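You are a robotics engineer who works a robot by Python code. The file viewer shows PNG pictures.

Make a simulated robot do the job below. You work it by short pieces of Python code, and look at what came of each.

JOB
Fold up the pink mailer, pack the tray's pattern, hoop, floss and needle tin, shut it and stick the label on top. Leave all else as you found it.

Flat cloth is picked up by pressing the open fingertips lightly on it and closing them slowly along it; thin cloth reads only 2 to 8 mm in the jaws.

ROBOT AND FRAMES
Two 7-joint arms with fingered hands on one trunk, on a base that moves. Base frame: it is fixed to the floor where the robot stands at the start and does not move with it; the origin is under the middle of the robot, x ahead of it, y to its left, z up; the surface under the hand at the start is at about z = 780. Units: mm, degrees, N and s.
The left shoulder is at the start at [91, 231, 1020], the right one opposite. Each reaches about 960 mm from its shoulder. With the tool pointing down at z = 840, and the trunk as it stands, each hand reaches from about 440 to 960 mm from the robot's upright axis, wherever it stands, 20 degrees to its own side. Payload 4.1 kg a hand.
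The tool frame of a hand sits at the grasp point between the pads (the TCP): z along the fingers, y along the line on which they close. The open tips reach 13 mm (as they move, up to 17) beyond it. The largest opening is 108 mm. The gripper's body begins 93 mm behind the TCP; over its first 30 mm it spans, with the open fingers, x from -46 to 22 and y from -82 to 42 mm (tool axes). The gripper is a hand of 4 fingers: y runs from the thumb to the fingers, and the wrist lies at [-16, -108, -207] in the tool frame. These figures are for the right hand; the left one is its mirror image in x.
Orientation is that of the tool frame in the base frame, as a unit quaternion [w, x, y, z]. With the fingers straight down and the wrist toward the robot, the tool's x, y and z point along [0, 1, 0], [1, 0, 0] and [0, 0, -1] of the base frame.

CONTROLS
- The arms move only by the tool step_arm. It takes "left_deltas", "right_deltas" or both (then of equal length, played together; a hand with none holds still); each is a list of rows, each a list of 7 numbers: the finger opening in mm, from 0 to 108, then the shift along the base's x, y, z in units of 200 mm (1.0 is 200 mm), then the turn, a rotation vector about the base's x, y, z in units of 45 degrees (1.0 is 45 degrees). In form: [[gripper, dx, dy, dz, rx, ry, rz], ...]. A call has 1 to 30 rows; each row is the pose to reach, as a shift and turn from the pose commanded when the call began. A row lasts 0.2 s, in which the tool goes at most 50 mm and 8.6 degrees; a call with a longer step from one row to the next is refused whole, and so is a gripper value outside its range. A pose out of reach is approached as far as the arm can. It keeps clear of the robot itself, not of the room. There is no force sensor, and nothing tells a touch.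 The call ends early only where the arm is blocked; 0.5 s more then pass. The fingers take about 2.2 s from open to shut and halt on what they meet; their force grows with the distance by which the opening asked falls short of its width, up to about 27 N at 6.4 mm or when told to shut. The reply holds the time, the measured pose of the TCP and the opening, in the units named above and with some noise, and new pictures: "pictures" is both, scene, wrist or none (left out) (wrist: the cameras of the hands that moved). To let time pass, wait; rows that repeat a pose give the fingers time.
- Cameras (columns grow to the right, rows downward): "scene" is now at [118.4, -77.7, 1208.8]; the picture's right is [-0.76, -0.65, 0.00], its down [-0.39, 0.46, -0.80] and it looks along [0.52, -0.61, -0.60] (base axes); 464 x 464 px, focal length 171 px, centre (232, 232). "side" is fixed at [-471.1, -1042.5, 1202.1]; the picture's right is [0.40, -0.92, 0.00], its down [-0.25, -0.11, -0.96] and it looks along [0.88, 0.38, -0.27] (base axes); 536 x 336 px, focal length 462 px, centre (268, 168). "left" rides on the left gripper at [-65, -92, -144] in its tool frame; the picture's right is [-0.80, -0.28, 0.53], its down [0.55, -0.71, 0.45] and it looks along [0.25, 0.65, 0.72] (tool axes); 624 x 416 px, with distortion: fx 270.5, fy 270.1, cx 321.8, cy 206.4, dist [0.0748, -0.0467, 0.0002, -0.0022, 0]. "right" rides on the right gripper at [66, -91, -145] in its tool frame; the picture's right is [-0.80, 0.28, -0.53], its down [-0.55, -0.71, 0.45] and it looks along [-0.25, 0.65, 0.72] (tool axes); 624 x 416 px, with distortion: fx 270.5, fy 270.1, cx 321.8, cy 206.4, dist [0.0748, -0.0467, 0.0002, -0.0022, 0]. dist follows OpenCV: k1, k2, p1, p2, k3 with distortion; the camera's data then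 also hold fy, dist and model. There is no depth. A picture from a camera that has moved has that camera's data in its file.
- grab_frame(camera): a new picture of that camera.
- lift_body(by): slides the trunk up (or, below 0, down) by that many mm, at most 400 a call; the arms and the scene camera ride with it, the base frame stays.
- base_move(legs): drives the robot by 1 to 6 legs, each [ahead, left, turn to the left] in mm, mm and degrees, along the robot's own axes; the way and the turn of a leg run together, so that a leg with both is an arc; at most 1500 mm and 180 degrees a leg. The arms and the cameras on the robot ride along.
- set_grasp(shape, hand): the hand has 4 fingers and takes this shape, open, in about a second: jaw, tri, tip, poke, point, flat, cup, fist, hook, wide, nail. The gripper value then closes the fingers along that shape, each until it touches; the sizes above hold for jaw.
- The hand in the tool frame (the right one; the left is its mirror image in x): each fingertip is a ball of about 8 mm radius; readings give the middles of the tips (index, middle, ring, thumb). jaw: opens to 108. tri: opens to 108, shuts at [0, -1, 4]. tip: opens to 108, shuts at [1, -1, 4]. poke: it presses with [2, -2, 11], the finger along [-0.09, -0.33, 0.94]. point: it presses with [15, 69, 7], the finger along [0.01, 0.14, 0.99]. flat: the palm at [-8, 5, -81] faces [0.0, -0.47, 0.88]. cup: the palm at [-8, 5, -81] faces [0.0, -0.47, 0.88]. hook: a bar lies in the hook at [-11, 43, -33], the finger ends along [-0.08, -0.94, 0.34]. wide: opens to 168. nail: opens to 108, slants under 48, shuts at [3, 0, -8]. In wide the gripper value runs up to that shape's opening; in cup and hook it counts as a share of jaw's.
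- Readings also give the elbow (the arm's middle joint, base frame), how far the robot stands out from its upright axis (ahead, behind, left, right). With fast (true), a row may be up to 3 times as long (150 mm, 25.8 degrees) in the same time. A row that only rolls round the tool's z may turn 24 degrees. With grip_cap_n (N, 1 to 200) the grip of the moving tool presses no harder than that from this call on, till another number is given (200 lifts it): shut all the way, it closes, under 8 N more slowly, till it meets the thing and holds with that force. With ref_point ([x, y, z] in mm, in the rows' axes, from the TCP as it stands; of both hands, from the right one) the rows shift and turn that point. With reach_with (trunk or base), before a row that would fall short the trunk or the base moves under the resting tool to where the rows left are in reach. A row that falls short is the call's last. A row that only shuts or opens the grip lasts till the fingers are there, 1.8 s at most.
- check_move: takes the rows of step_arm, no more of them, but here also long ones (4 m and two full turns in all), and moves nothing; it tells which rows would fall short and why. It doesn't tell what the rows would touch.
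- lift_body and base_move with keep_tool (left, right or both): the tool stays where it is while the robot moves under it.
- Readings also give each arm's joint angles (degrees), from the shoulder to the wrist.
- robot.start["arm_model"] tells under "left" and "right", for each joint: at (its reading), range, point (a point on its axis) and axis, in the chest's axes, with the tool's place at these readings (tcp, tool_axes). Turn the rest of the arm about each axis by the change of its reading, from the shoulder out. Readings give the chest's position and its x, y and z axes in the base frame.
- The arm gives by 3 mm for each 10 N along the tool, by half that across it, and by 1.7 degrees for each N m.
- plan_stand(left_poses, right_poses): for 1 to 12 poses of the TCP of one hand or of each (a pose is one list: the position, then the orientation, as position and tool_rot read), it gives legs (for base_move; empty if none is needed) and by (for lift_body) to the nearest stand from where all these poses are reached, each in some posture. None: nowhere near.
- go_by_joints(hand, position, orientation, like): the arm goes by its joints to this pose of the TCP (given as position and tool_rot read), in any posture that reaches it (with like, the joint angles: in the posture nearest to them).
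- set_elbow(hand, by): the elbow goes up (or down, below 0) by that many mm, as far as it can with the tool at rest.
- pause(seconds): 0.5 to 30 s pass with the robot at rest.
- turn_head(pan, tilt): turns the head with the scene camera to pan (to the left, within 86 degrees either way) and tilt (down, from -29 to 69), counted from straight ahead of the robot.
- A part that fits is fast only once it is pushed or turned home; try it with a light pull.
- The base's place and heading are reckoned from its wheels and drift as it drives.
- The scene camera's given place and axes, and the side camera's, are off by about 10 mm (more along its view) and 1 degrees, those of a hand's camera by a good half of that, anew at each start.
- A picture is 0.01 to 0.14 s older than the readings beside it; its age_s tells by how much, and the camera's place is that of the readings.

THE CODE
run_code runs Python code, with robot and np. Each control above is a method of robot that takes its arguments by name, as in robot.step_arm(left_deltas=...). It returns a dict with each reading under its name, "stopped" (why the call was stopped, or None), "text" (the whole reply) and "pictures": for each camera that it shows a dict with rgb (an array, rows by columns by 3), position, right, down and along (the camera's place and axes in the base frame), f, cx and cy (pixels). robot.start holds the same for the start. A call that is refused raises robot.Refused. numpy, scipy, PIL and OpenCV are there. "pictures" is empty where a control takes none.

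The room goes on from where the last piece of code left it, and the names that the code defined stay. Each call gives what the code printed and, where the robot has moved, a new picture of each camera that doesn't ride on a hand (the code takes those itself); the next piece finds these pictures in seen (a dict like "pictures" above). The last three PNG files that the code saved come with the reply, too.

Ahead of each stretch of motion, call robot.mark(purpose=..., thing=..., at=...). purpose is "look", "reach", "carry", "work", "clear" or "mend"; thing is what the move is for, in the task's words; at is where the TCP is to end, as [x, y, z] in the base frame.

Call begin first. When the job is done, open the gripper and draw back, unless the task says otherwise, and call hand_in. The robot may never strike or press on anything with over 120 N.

Request:
begin()

```text
The code runs in /workdir/runs/start0.
time_s: 0.0
left_position: [656.8, -118.2, 913.8]
left_tool_rot: [-0.001, 0.707, 0.707, 0.001]
left_finger_gap: 107.7
left_shape: jaw
left_fingertips: [[-9.1, 60.8, 3.7], [9.5, 62.4, 4.4], [28.2, 61.6, -0.2], [7.0, -61.2, 1.7]]
left_joint angles: [107.5, 25.6, -79.2, 73.9, -105.7, 79.0, -106.6]
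left_elbow: [457.7, 220.8, 1144.1]
right_position: [420.7, -527.1, 949.6]
right_tool_rot: [-0.001, 0.707, 0.707, 0.0]
right_finger_gap: 107.7
right_shape: jaw
right_fingertips: [[8.9, 61.1, 4.3], [-10.2, 62.7, 4.0], [-28.5, 62.0, -0.1], [-7.0, -61.3, 2.5]]
right_joint angles: [22.7, 147.0, -55.7, 117.9, -14.6, 24.4, 137.4]
right_elbow: [9.8, -470.7, 1291.6]
trunk travel left (down, up): [-500.0, 440.0]
robot x, y, heading: [0.6, -0.1, 0.1]
stands out: [738.0, 289.0, 308.0, 651.0]
chest position: [3.1, -2.2, 993.9]
chest axes: [[1.0, 0.0, -0.0032], [0.0, 1.0, 0.0021], [0.0032, -0.0021, 1.0]]
head pan, tilt: [-49.3, 36.9]
at 0 s; pictures: scene, side
```

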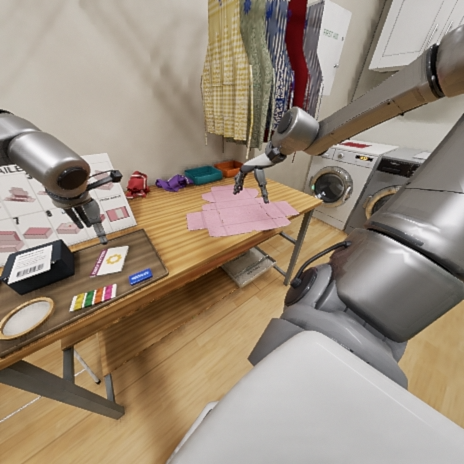

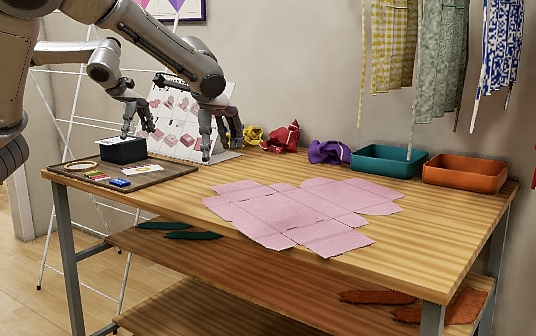

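```python
from PIL import Image
import json, cv2
print(robot.start.keys())
print(robot.start['text'])
P={}
for c in ['scene','side','left','right']:
    r=robot.grab_frame(camera=c)
    P[c]=r['pictures'][c]
    print(c,{k:v for k,v in P[c].items() if k!='rgb'})
def save(name,rgb,s=2,crop=None):
    im=Image.fromarray(rgb)
    if crop: im=im.crop(crop)
    im=im.resize((int(im.width*s),int(im.height*s)),Image.LANCZOS)
    im.save(name)
save('left.png',P['left']['rgb'],2)
save('right.png',P['right']['rgb'],2)
save('side.png',P['side']['rgb'],3)
print(json.dumps(robot.start['arm_model']))
```

```text
dict_keys(['stopped', 'text', 'time_s', 'left_position', 'left_tool_rot', 'left_finger_gap', 'left_shape', 'left_fingertips', 'left_joint angles', 'left_elbow', 'right_position', 'right_tool_rot', 'right_finger_gap', 'right_shape', 'right_fingertips', 'right_joint angles', 'right_elbow', 'trunk travel left (down, up)', 'robot x, y, heading', 'stands out', 'chest position', 'chest axes', 'head pan, tilt', 'pictures', 'arm_model'])
time_s: 0.0
left_position: [656.8, -118.2, 913.8]
left_tool_rot: [-0.001, 0.707, 0.707, 0.001]
left_finger_gap: 107.7
left_shape: jaw
left_fingertips: [[-9.1, 60.8, 3.7], [9.5, 62.4, 4.4], [28.2, 61.6, -0.2], [7.0, -61.2, 1.7]]
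left_joint angles: [107.5, 25.6, -79.2, 73.9, -105.7, 79.0, -106.6]
left_elbow: [457.7, 220.8, 1144.1]
right_position: [420.7, -527.1, 949.6]
right_tool_rot: [-0.001, 0.707, 0.707, 0.0]
right_finger_gap: 107.7
right_shape: jaw
right_fingertips: [[8.9, 61.1, 4.3], [-10.2, 62.7, 4.0], [-28.5, 62.0, -0.1], [-7.0, -61.3, 2.5]]
right_joint angles: [22.7, 147.0, -55.7, 117.9, -14.6, 24.4, 137.4]
right_elbow: [9.8, -470.7, 1291.6]
trunk travel left (down, up): [-500.0, 440.0]
robot x, y, heading: [0.6, -0.1, 0.1]
stands out: [738.0, 289.0, 308.0, 651.0]
chest position: [3.1, -2.2, 993.9]
chest axes: [[1.0, 0.0, -0.0032], [0.0, 1.0, 0.0021], [0.0032, -0.0021, 1.0]]
head pan, tilt: [-49.3, 36.9]
scene {'position': array([ 118.4,  -77.7, 1208.8]), 'right': array([-0.7585, -0.6517,  0.001 ]), 'down': array([-0.3939,  0.4572, -0.7974]), 'along': array([ 0.5192, -0.6052, -0.6035]), 'f': 171.3, 'cx': 232.0, 'cy': 232.0, 'age_s': 0.083}
side {'position': array([ -471.1, -1042.5,  1202.1]), 'right': array([ 0.3991, -0.9169,  0.    ]), 'down': array([-0.2506, -0.1091, -0.9619]), 'along': array([ 0.882 ,  0.3839, -0.2733]), 'f': 461.6, 'cx': 268.0, 'cy': 168.0, 'age_s': 0.09}
left {'position': array([ 564.7, -183.9, 1058.1]), 'right': array([-0.285 , -0.7972, -0.5322]), 'down': array([-0.7054,  0.5503, -0.4467]), 'along': array([ 0.649 ,  0.2481, -0.7191]), 'f': 270.5, 'cx': 321.8, 'cy': 206.4, 'fy': 270.1, 'dist': array([ 0.0748, -0.0467,  0.0002, -0.0022,  0.    ]), 'model': 'radial', 'age_s': 0.081}
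right {'position': array([ 328.6, -462.1, 1093.9]), 'right': array([ 0.2834, -0.799 ,  0.5303]), 'down': array([-0.7063, -0.548 , -0.448 ]), 'along': array([ 0.6486, -0.2476, -0.7197]), 'f': 270.5, 'cx': 321.8, 'cy': 206.4, 'fy': 270.1, 'dist': array([ 0.0748, -0.0467,  0.0002, -0.0022,  0.    ]), 'model': 'radial', 'age_s': 0.093}
{"left": {"at": [107.52, 25.62, -79.22, 73.9, -105.68, 78.98, -106.64], "range": [[-66.0, 170.0], [-23.0, 147.0], [-147.0, 147.0], [2.0, 144.0], [-164.0, 164.0], [-115.0, 115.0], [-172.0, 172.0]], "point": [[66.8, 167.8, 0.2], [87.5, 233.1, 27.1], [195.7, 239.1, 65.1], [450.8, 221.9, 151.5], [514.5, 132.9, 164.4], [541.0, -97.0, 131.5], [574.4, -97.2, 87.7]], "axis": [[0.0009, -0.956, -0.2935], [-0.304, -0.2799, 0.9106], [-0.9422, -0.0528, -0.3308], [0.325, 0.0957, -0.9409], [-0.3394, 0.9404, -0.0216], [0.762, 0.2884, 0.5798], [-0.6061, 0.0027, 0.7954]], "slides": [false, false, false, false, false, false, false], "tcp": [650.4, -113.9, -74.8], "tool_axes": [[0.0001, 1.0, -0.0034], [1.0, 0.0, 0.0054], [0.0054, -0.0034, -1.0]]}, "right": {"at": [22.74, 147.03, -55.66, 117.92, -14.57, 24.41, 137.41], "range": [[-66.0, 170.0], [-23.0, 147.0], [-147.0, 147.0], [2.0, 144.0], [-164.0, 164.0], [-115.0, 115.0], [-172.0, 172.0]], "point": [[66.8, -163.5, 0.9], [75.2, -236.6, 2.7], [46.5, -300.6, 93.6], [3.6, -469.4, 299.8], [91.8, -523.7, 262.2], [305.1, -538.9, 167.8], [338.5, -539.1, 124.1]], "axis": [[-0.001, -0.9547, 0.2976], [-0.9211, -0.115, -0.372], [-0.2502, -0.5572, 0.7918], [0.5922, 0.5588, 0.5805], [0.794, -0.2818, -0.5387], [0.5386, 0.7371, 0.4082], [0.6064, -0.0027, -0.7952]], "slides": [false, false, false, false, false, false, false], "tcp": [414.5, -523.4, -38.6], "tool_axes": [[0.0006, 1.0, -0.003], [1.0, -0.0006, 0.0057], [0.0057, -0.003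, -1.0]]}}
at 0 s; pictures: left.png, right.png, side.png
```

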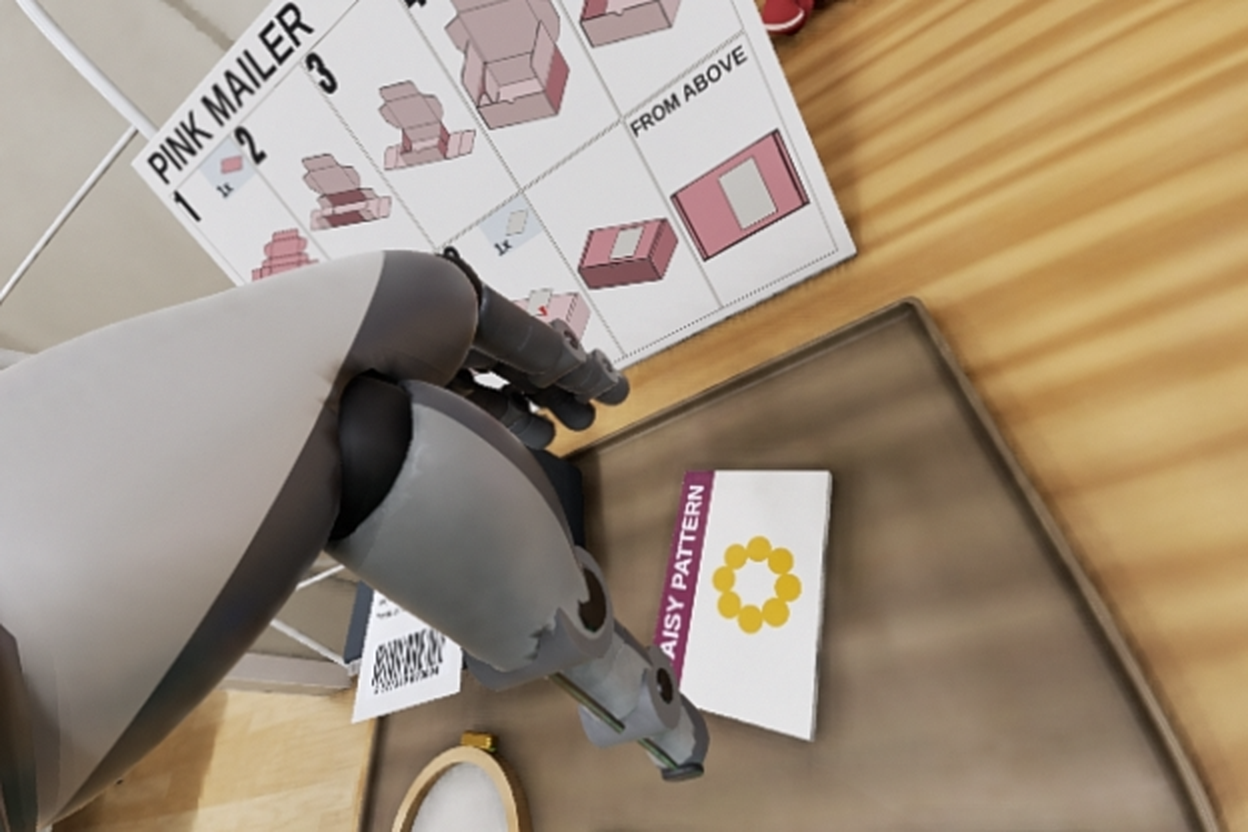

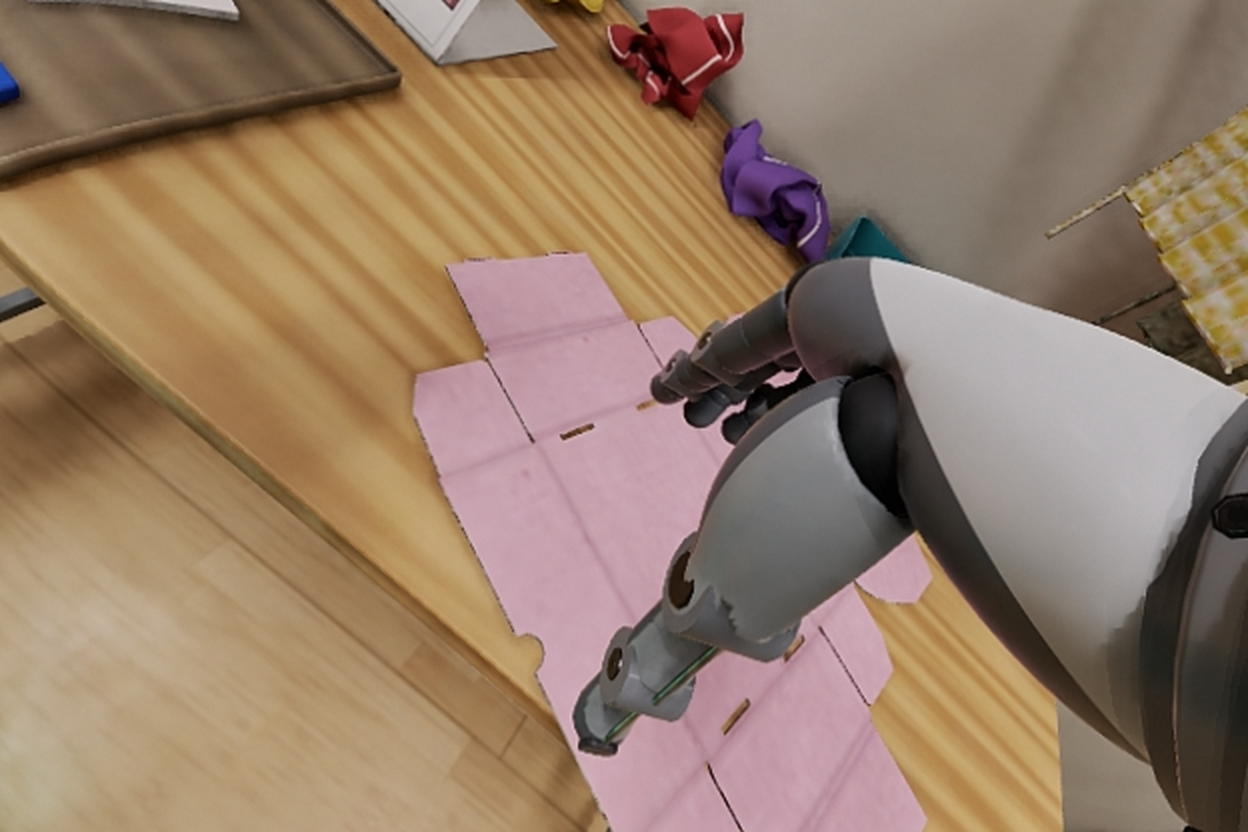

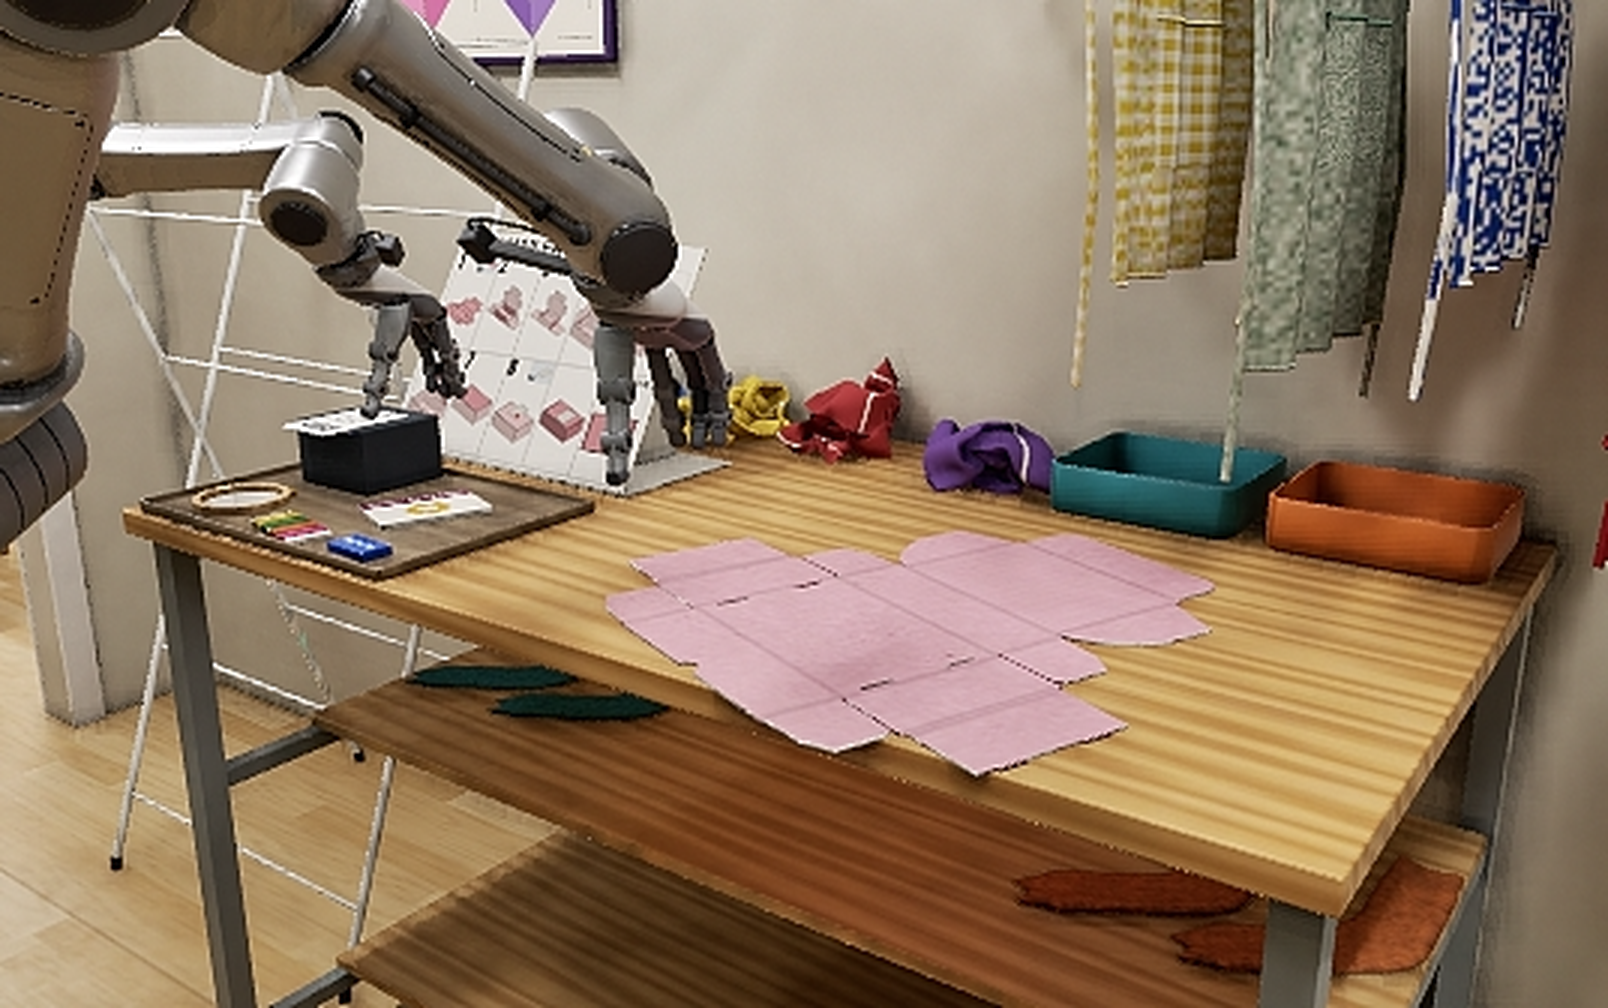

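```python
from PIL import ImageDraw
from scipy.spatial.transform import Rotation as Rot
def proj(c,X):
    X=np.asarray(X,float); d=X-np.asarray(c['position'])
    z=d@np.asarray(c['along']); x=d@np.asarray(c['right'])/z; y=d@np.asarray(c['down'])/z
    if 'dist' in c:
        k1,k2,p1,p2,k3=c['dist']; r2=x*x+y*y
        r2c=np.minimum(r2,2.2)
        s=1+k1*r2c+k2*r2c**2+k3*r2c**3
        xx=x*s+2*p1*x*y+p2*(r2+2*x*x); yy=y*s+p1*(r2+2*y*y)+2*p2*x*y
        x,y=xx,yy
    u=c['cx']+c['f']*x; v=c['cy']+c.get('fy',c['f'])*y
    u=np.where(z>1,u,-1e4); v=np.where(z>1,v,-1e4)
    return np.stack([u,v],-1)
def ray(c,u,v):
    x=(u-c['cx'])/c['f']; y=(v-c['cy'])/c.get('fy',c['f'])
    if 'dist' in c:
        K=np.array([[c['f'],0,c['cx']],[0,c['fy'],c['cy']],[0,0,1.]])
        x,y=cv2.undistortPointsIter(np.array([[[u,v]]],float),K,np.array(c['dist']),None,None,(3,100,1e-9))[0,0]
    d=np.asarray(c['along'])+x*np.asarray(c['right'])+y*np.asarray(c['down'])
    return d/np.linalg.norm(d)
def hit(c,u,v,z=780):
    d=ray(c,u,v); p=np.asarray(c['position']); return p+d*(z-p[2])/d[2]
def tri(obs):
    A=np.zeros((3,3)); b=np.zeros(3)
    for c,u,v in obs:
        d=ray(c,u,v); M=np.eye(3)-np.outer(d,d); A+=M; b+=M@np.asarray(c['position'])
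    X=np.linalg.solve(A,b)
    return X,[np.round(proj(c,X)-[u,v],1) for c,u,v in obs]
def topview(c,x0,x1,y0,y1,z=780,s=1.5,grid=50,name=None):
    xs=np.arange(x1,x0,-1/s); ys=np.arange(y1,y0,-1/s)
    Y,X=np.meshgrid(ys,xs)
    uv=proj(c,np.stack([X,Y,np.full_like(X,z)],-1)).astype(np.float32)
    im=cv2.remap(c['rgb'],uv[...,0]-0.5,uv[...,1]-0.5,cv2.INTER_CUBIC)
    im=Image.fromarray(im); d=ImageDraw.Draw(im,'RGBA')
    if grid:
        for x in range(int(np.ceil(x0/grid)*grid),int(x1)+1,grid):
            d.line([(0,(x1-x)*s),(im.width,(x1-x)*s)],fill=(0,0,255,50)); d.text((2,(x1-x)*s),str(x),fill=(0,0,0))
        for y in range(int(np.ceil(y0/grid)*grid),int(y1)+1,grid):
            d.line([((y1-y)*s,0),((y1-y)*s,im.height)],fill=(0,0,255,50)); d.text(((y1-y)*s+2,2),str(y),fill=(0,0,0))
    if name: im.save(name)
    return im
P0=dict(P)
topview(P['side'],100,1100,-1300,200,s=1,name='a.png')
topview(P['scene'],100,1100,-1300,200,s=1,name='b.png')
topview(P['right'],100,1100,-1300,200,s=1,name='c.png')
```

```text
at 0 s; pictures: a.png, b.png, c.png
```

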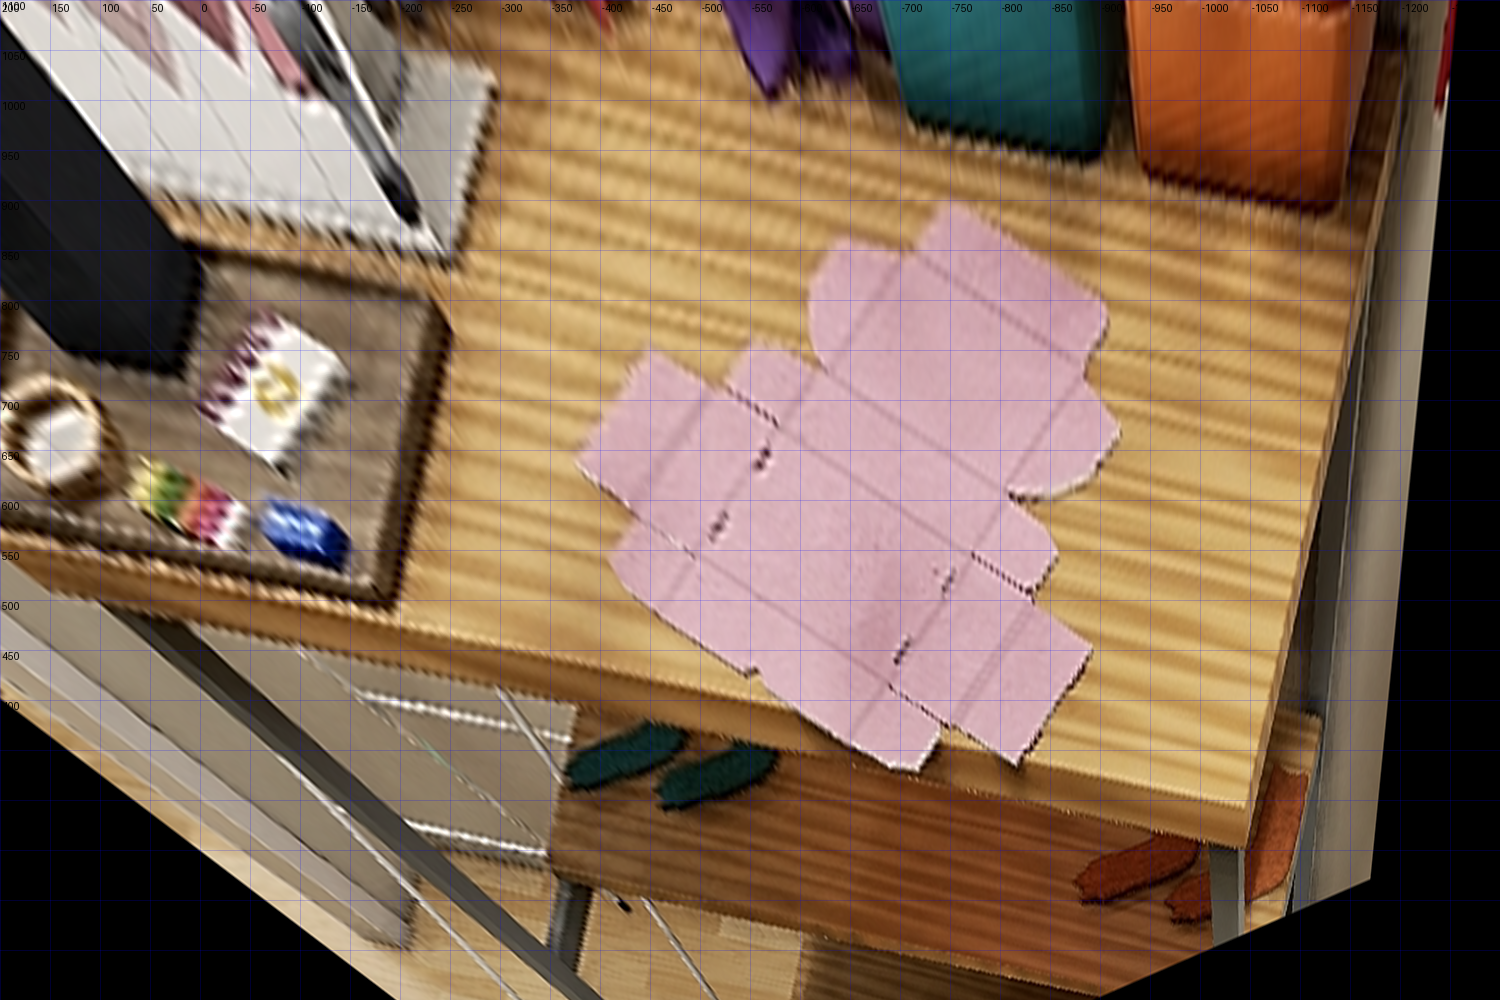

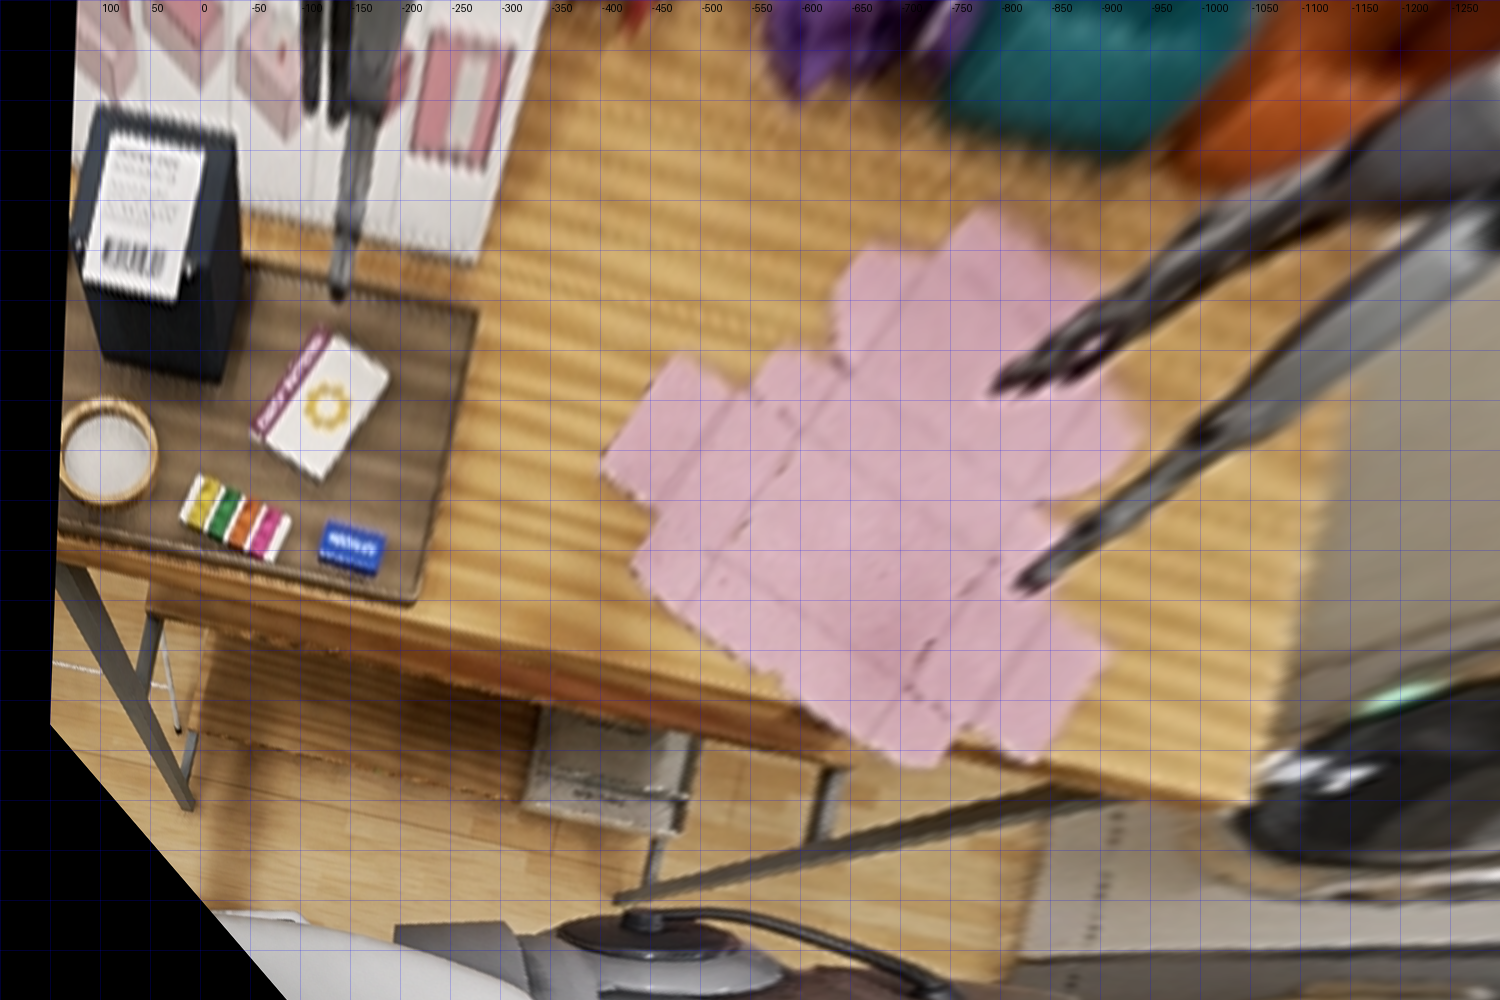

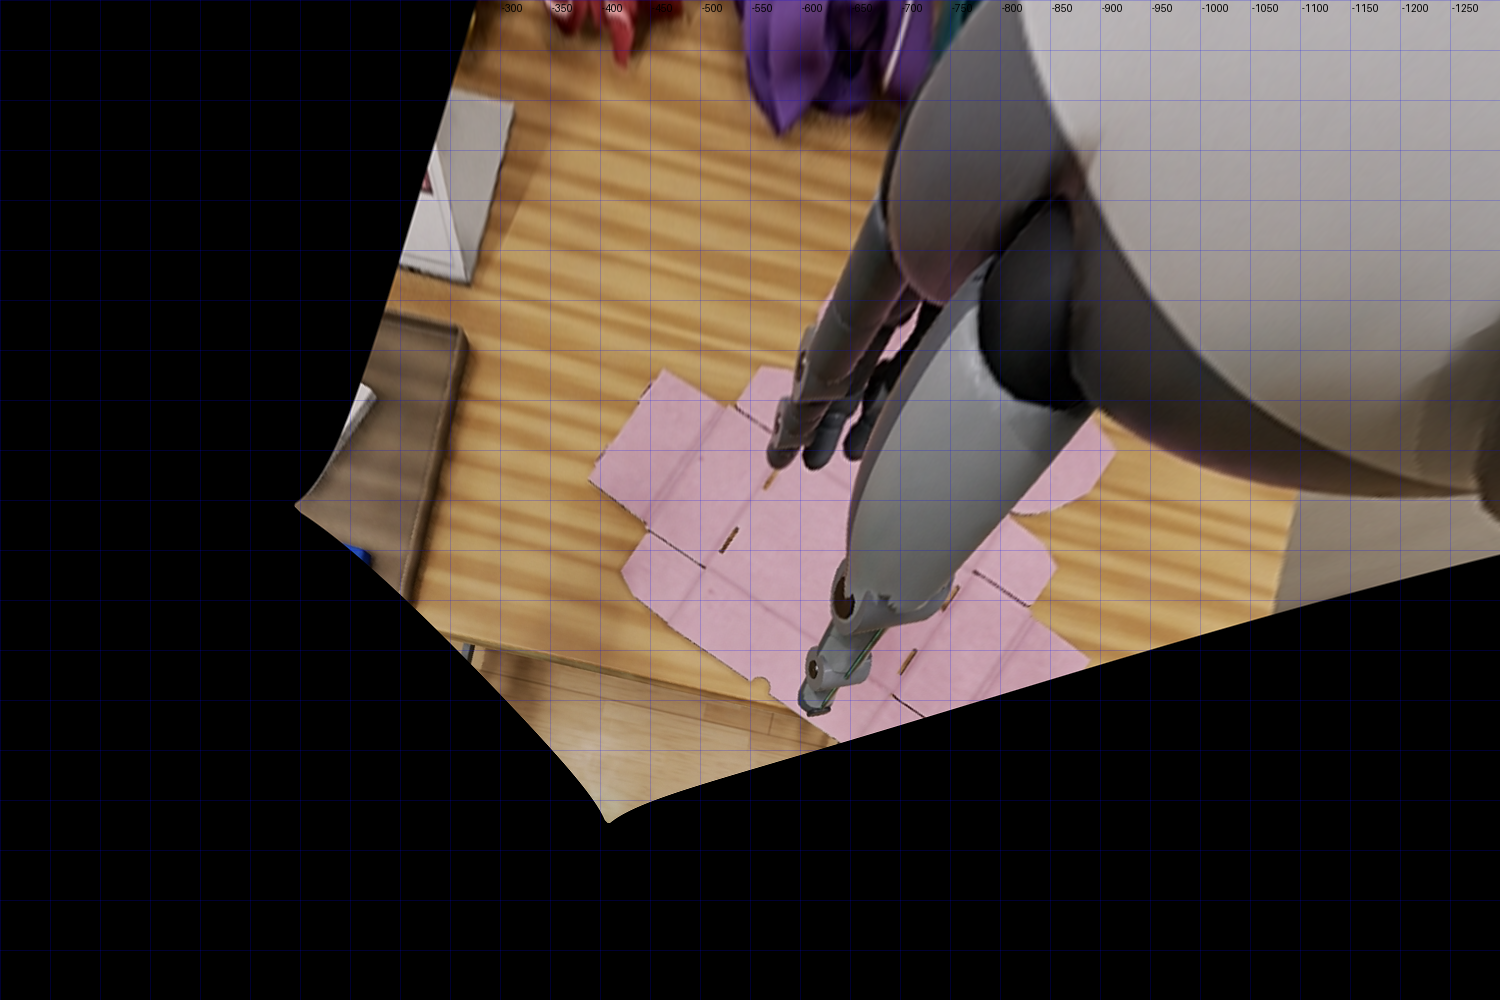

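```python
def avg(cam,n=6):
    L=[robot.grab_frame(camera=cam)['pictures'][cam] for i in range(n)]
    c=dict(L[-1]); c['rgb']=np.mean([l['rgb'] for l in L],0).round().astype(np.uint8)
    for k in ['position','right','down','along']: c[k]=np.mean([l[k] for l in L],0)
    return c
for c in P0: P0[c]=avg(c)
save('a.png',P0['left']['rgb'],4,(60,0,440,200))
save('b.png',P0['side']['rgb'],10,(125,70,250,170))
save('c.png',P0['scene']['rgb'],7,(0,140,180,350))
```

```text
at 0 s; pictures: a.png, b.png, c.png
```

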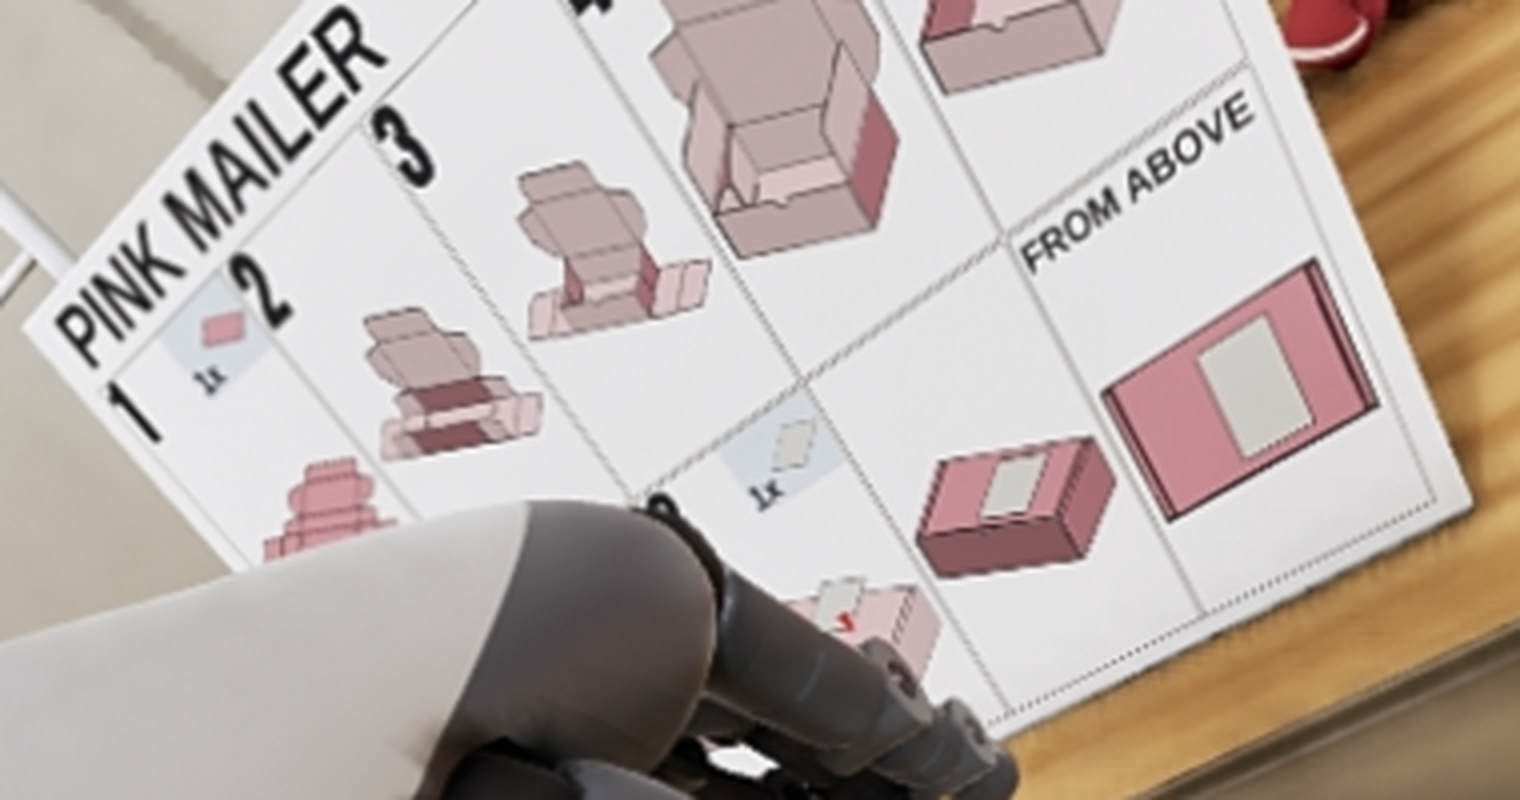

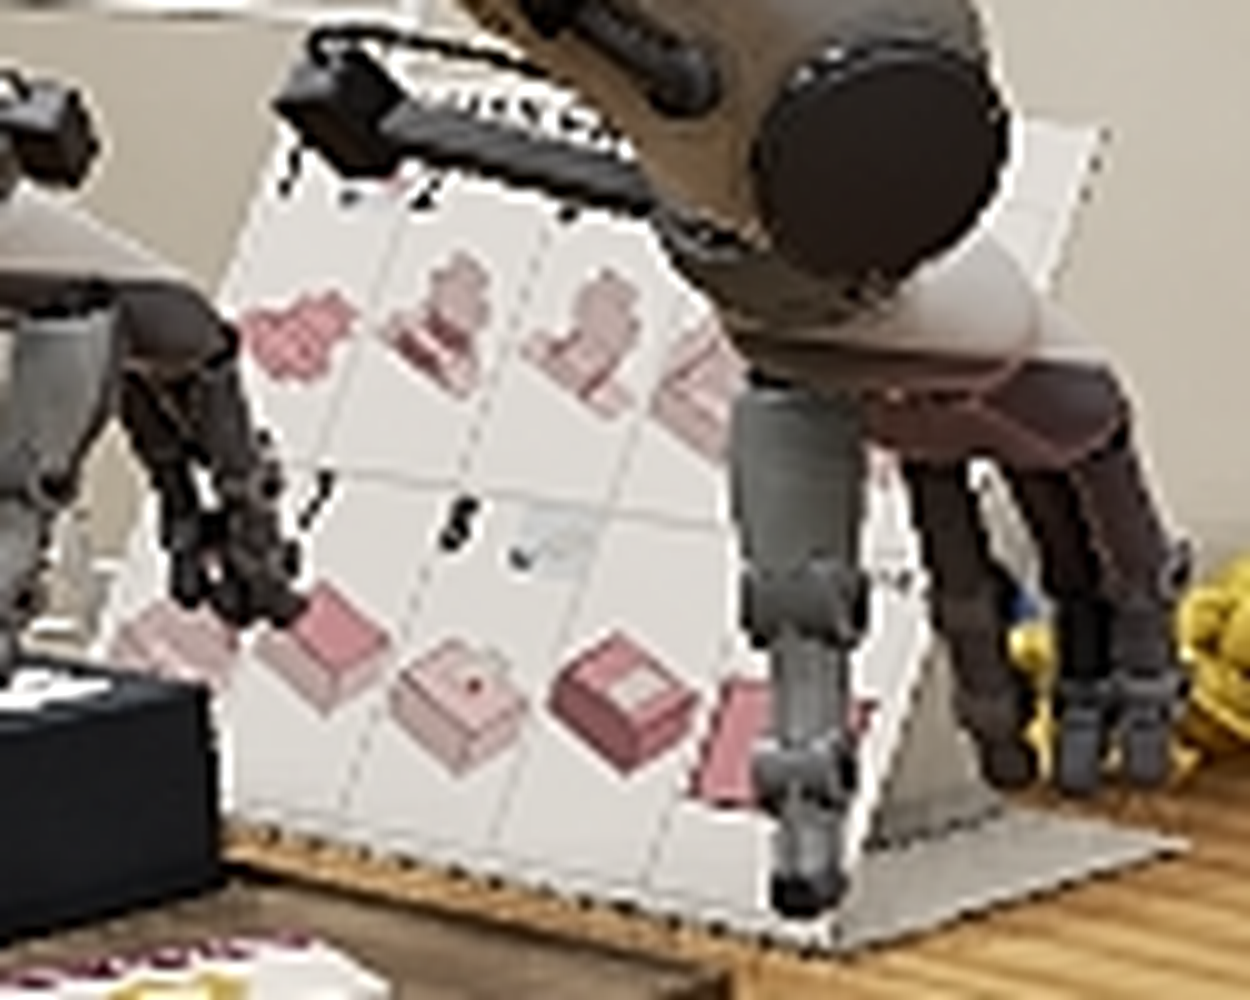

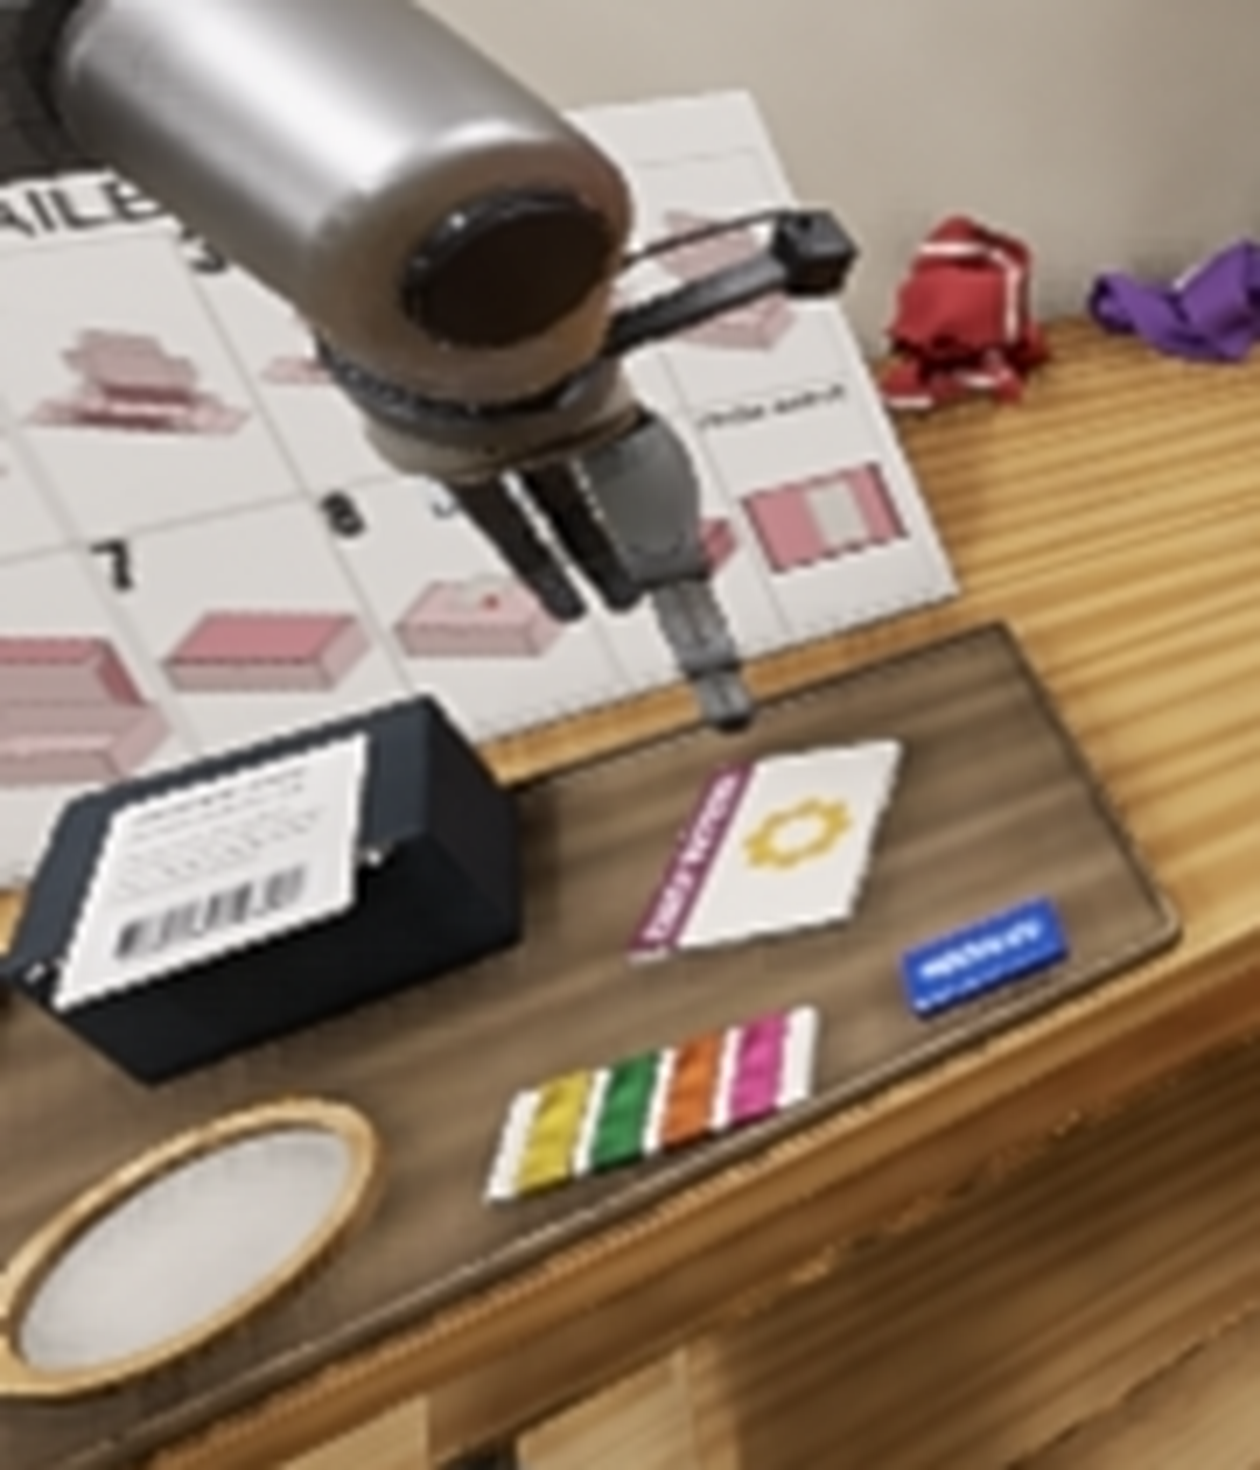

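```python
save('a.png',P0['side']['rgb'],7,(190,165,415,270))
save('b.png',P0['right']['rgb'],6,(195,115,385,290))
save('c.png',P0['right']['rgb'],6,(245,255,480,416))
```

```text
at 0 s; pictures: a.png, b.png, c.png
```

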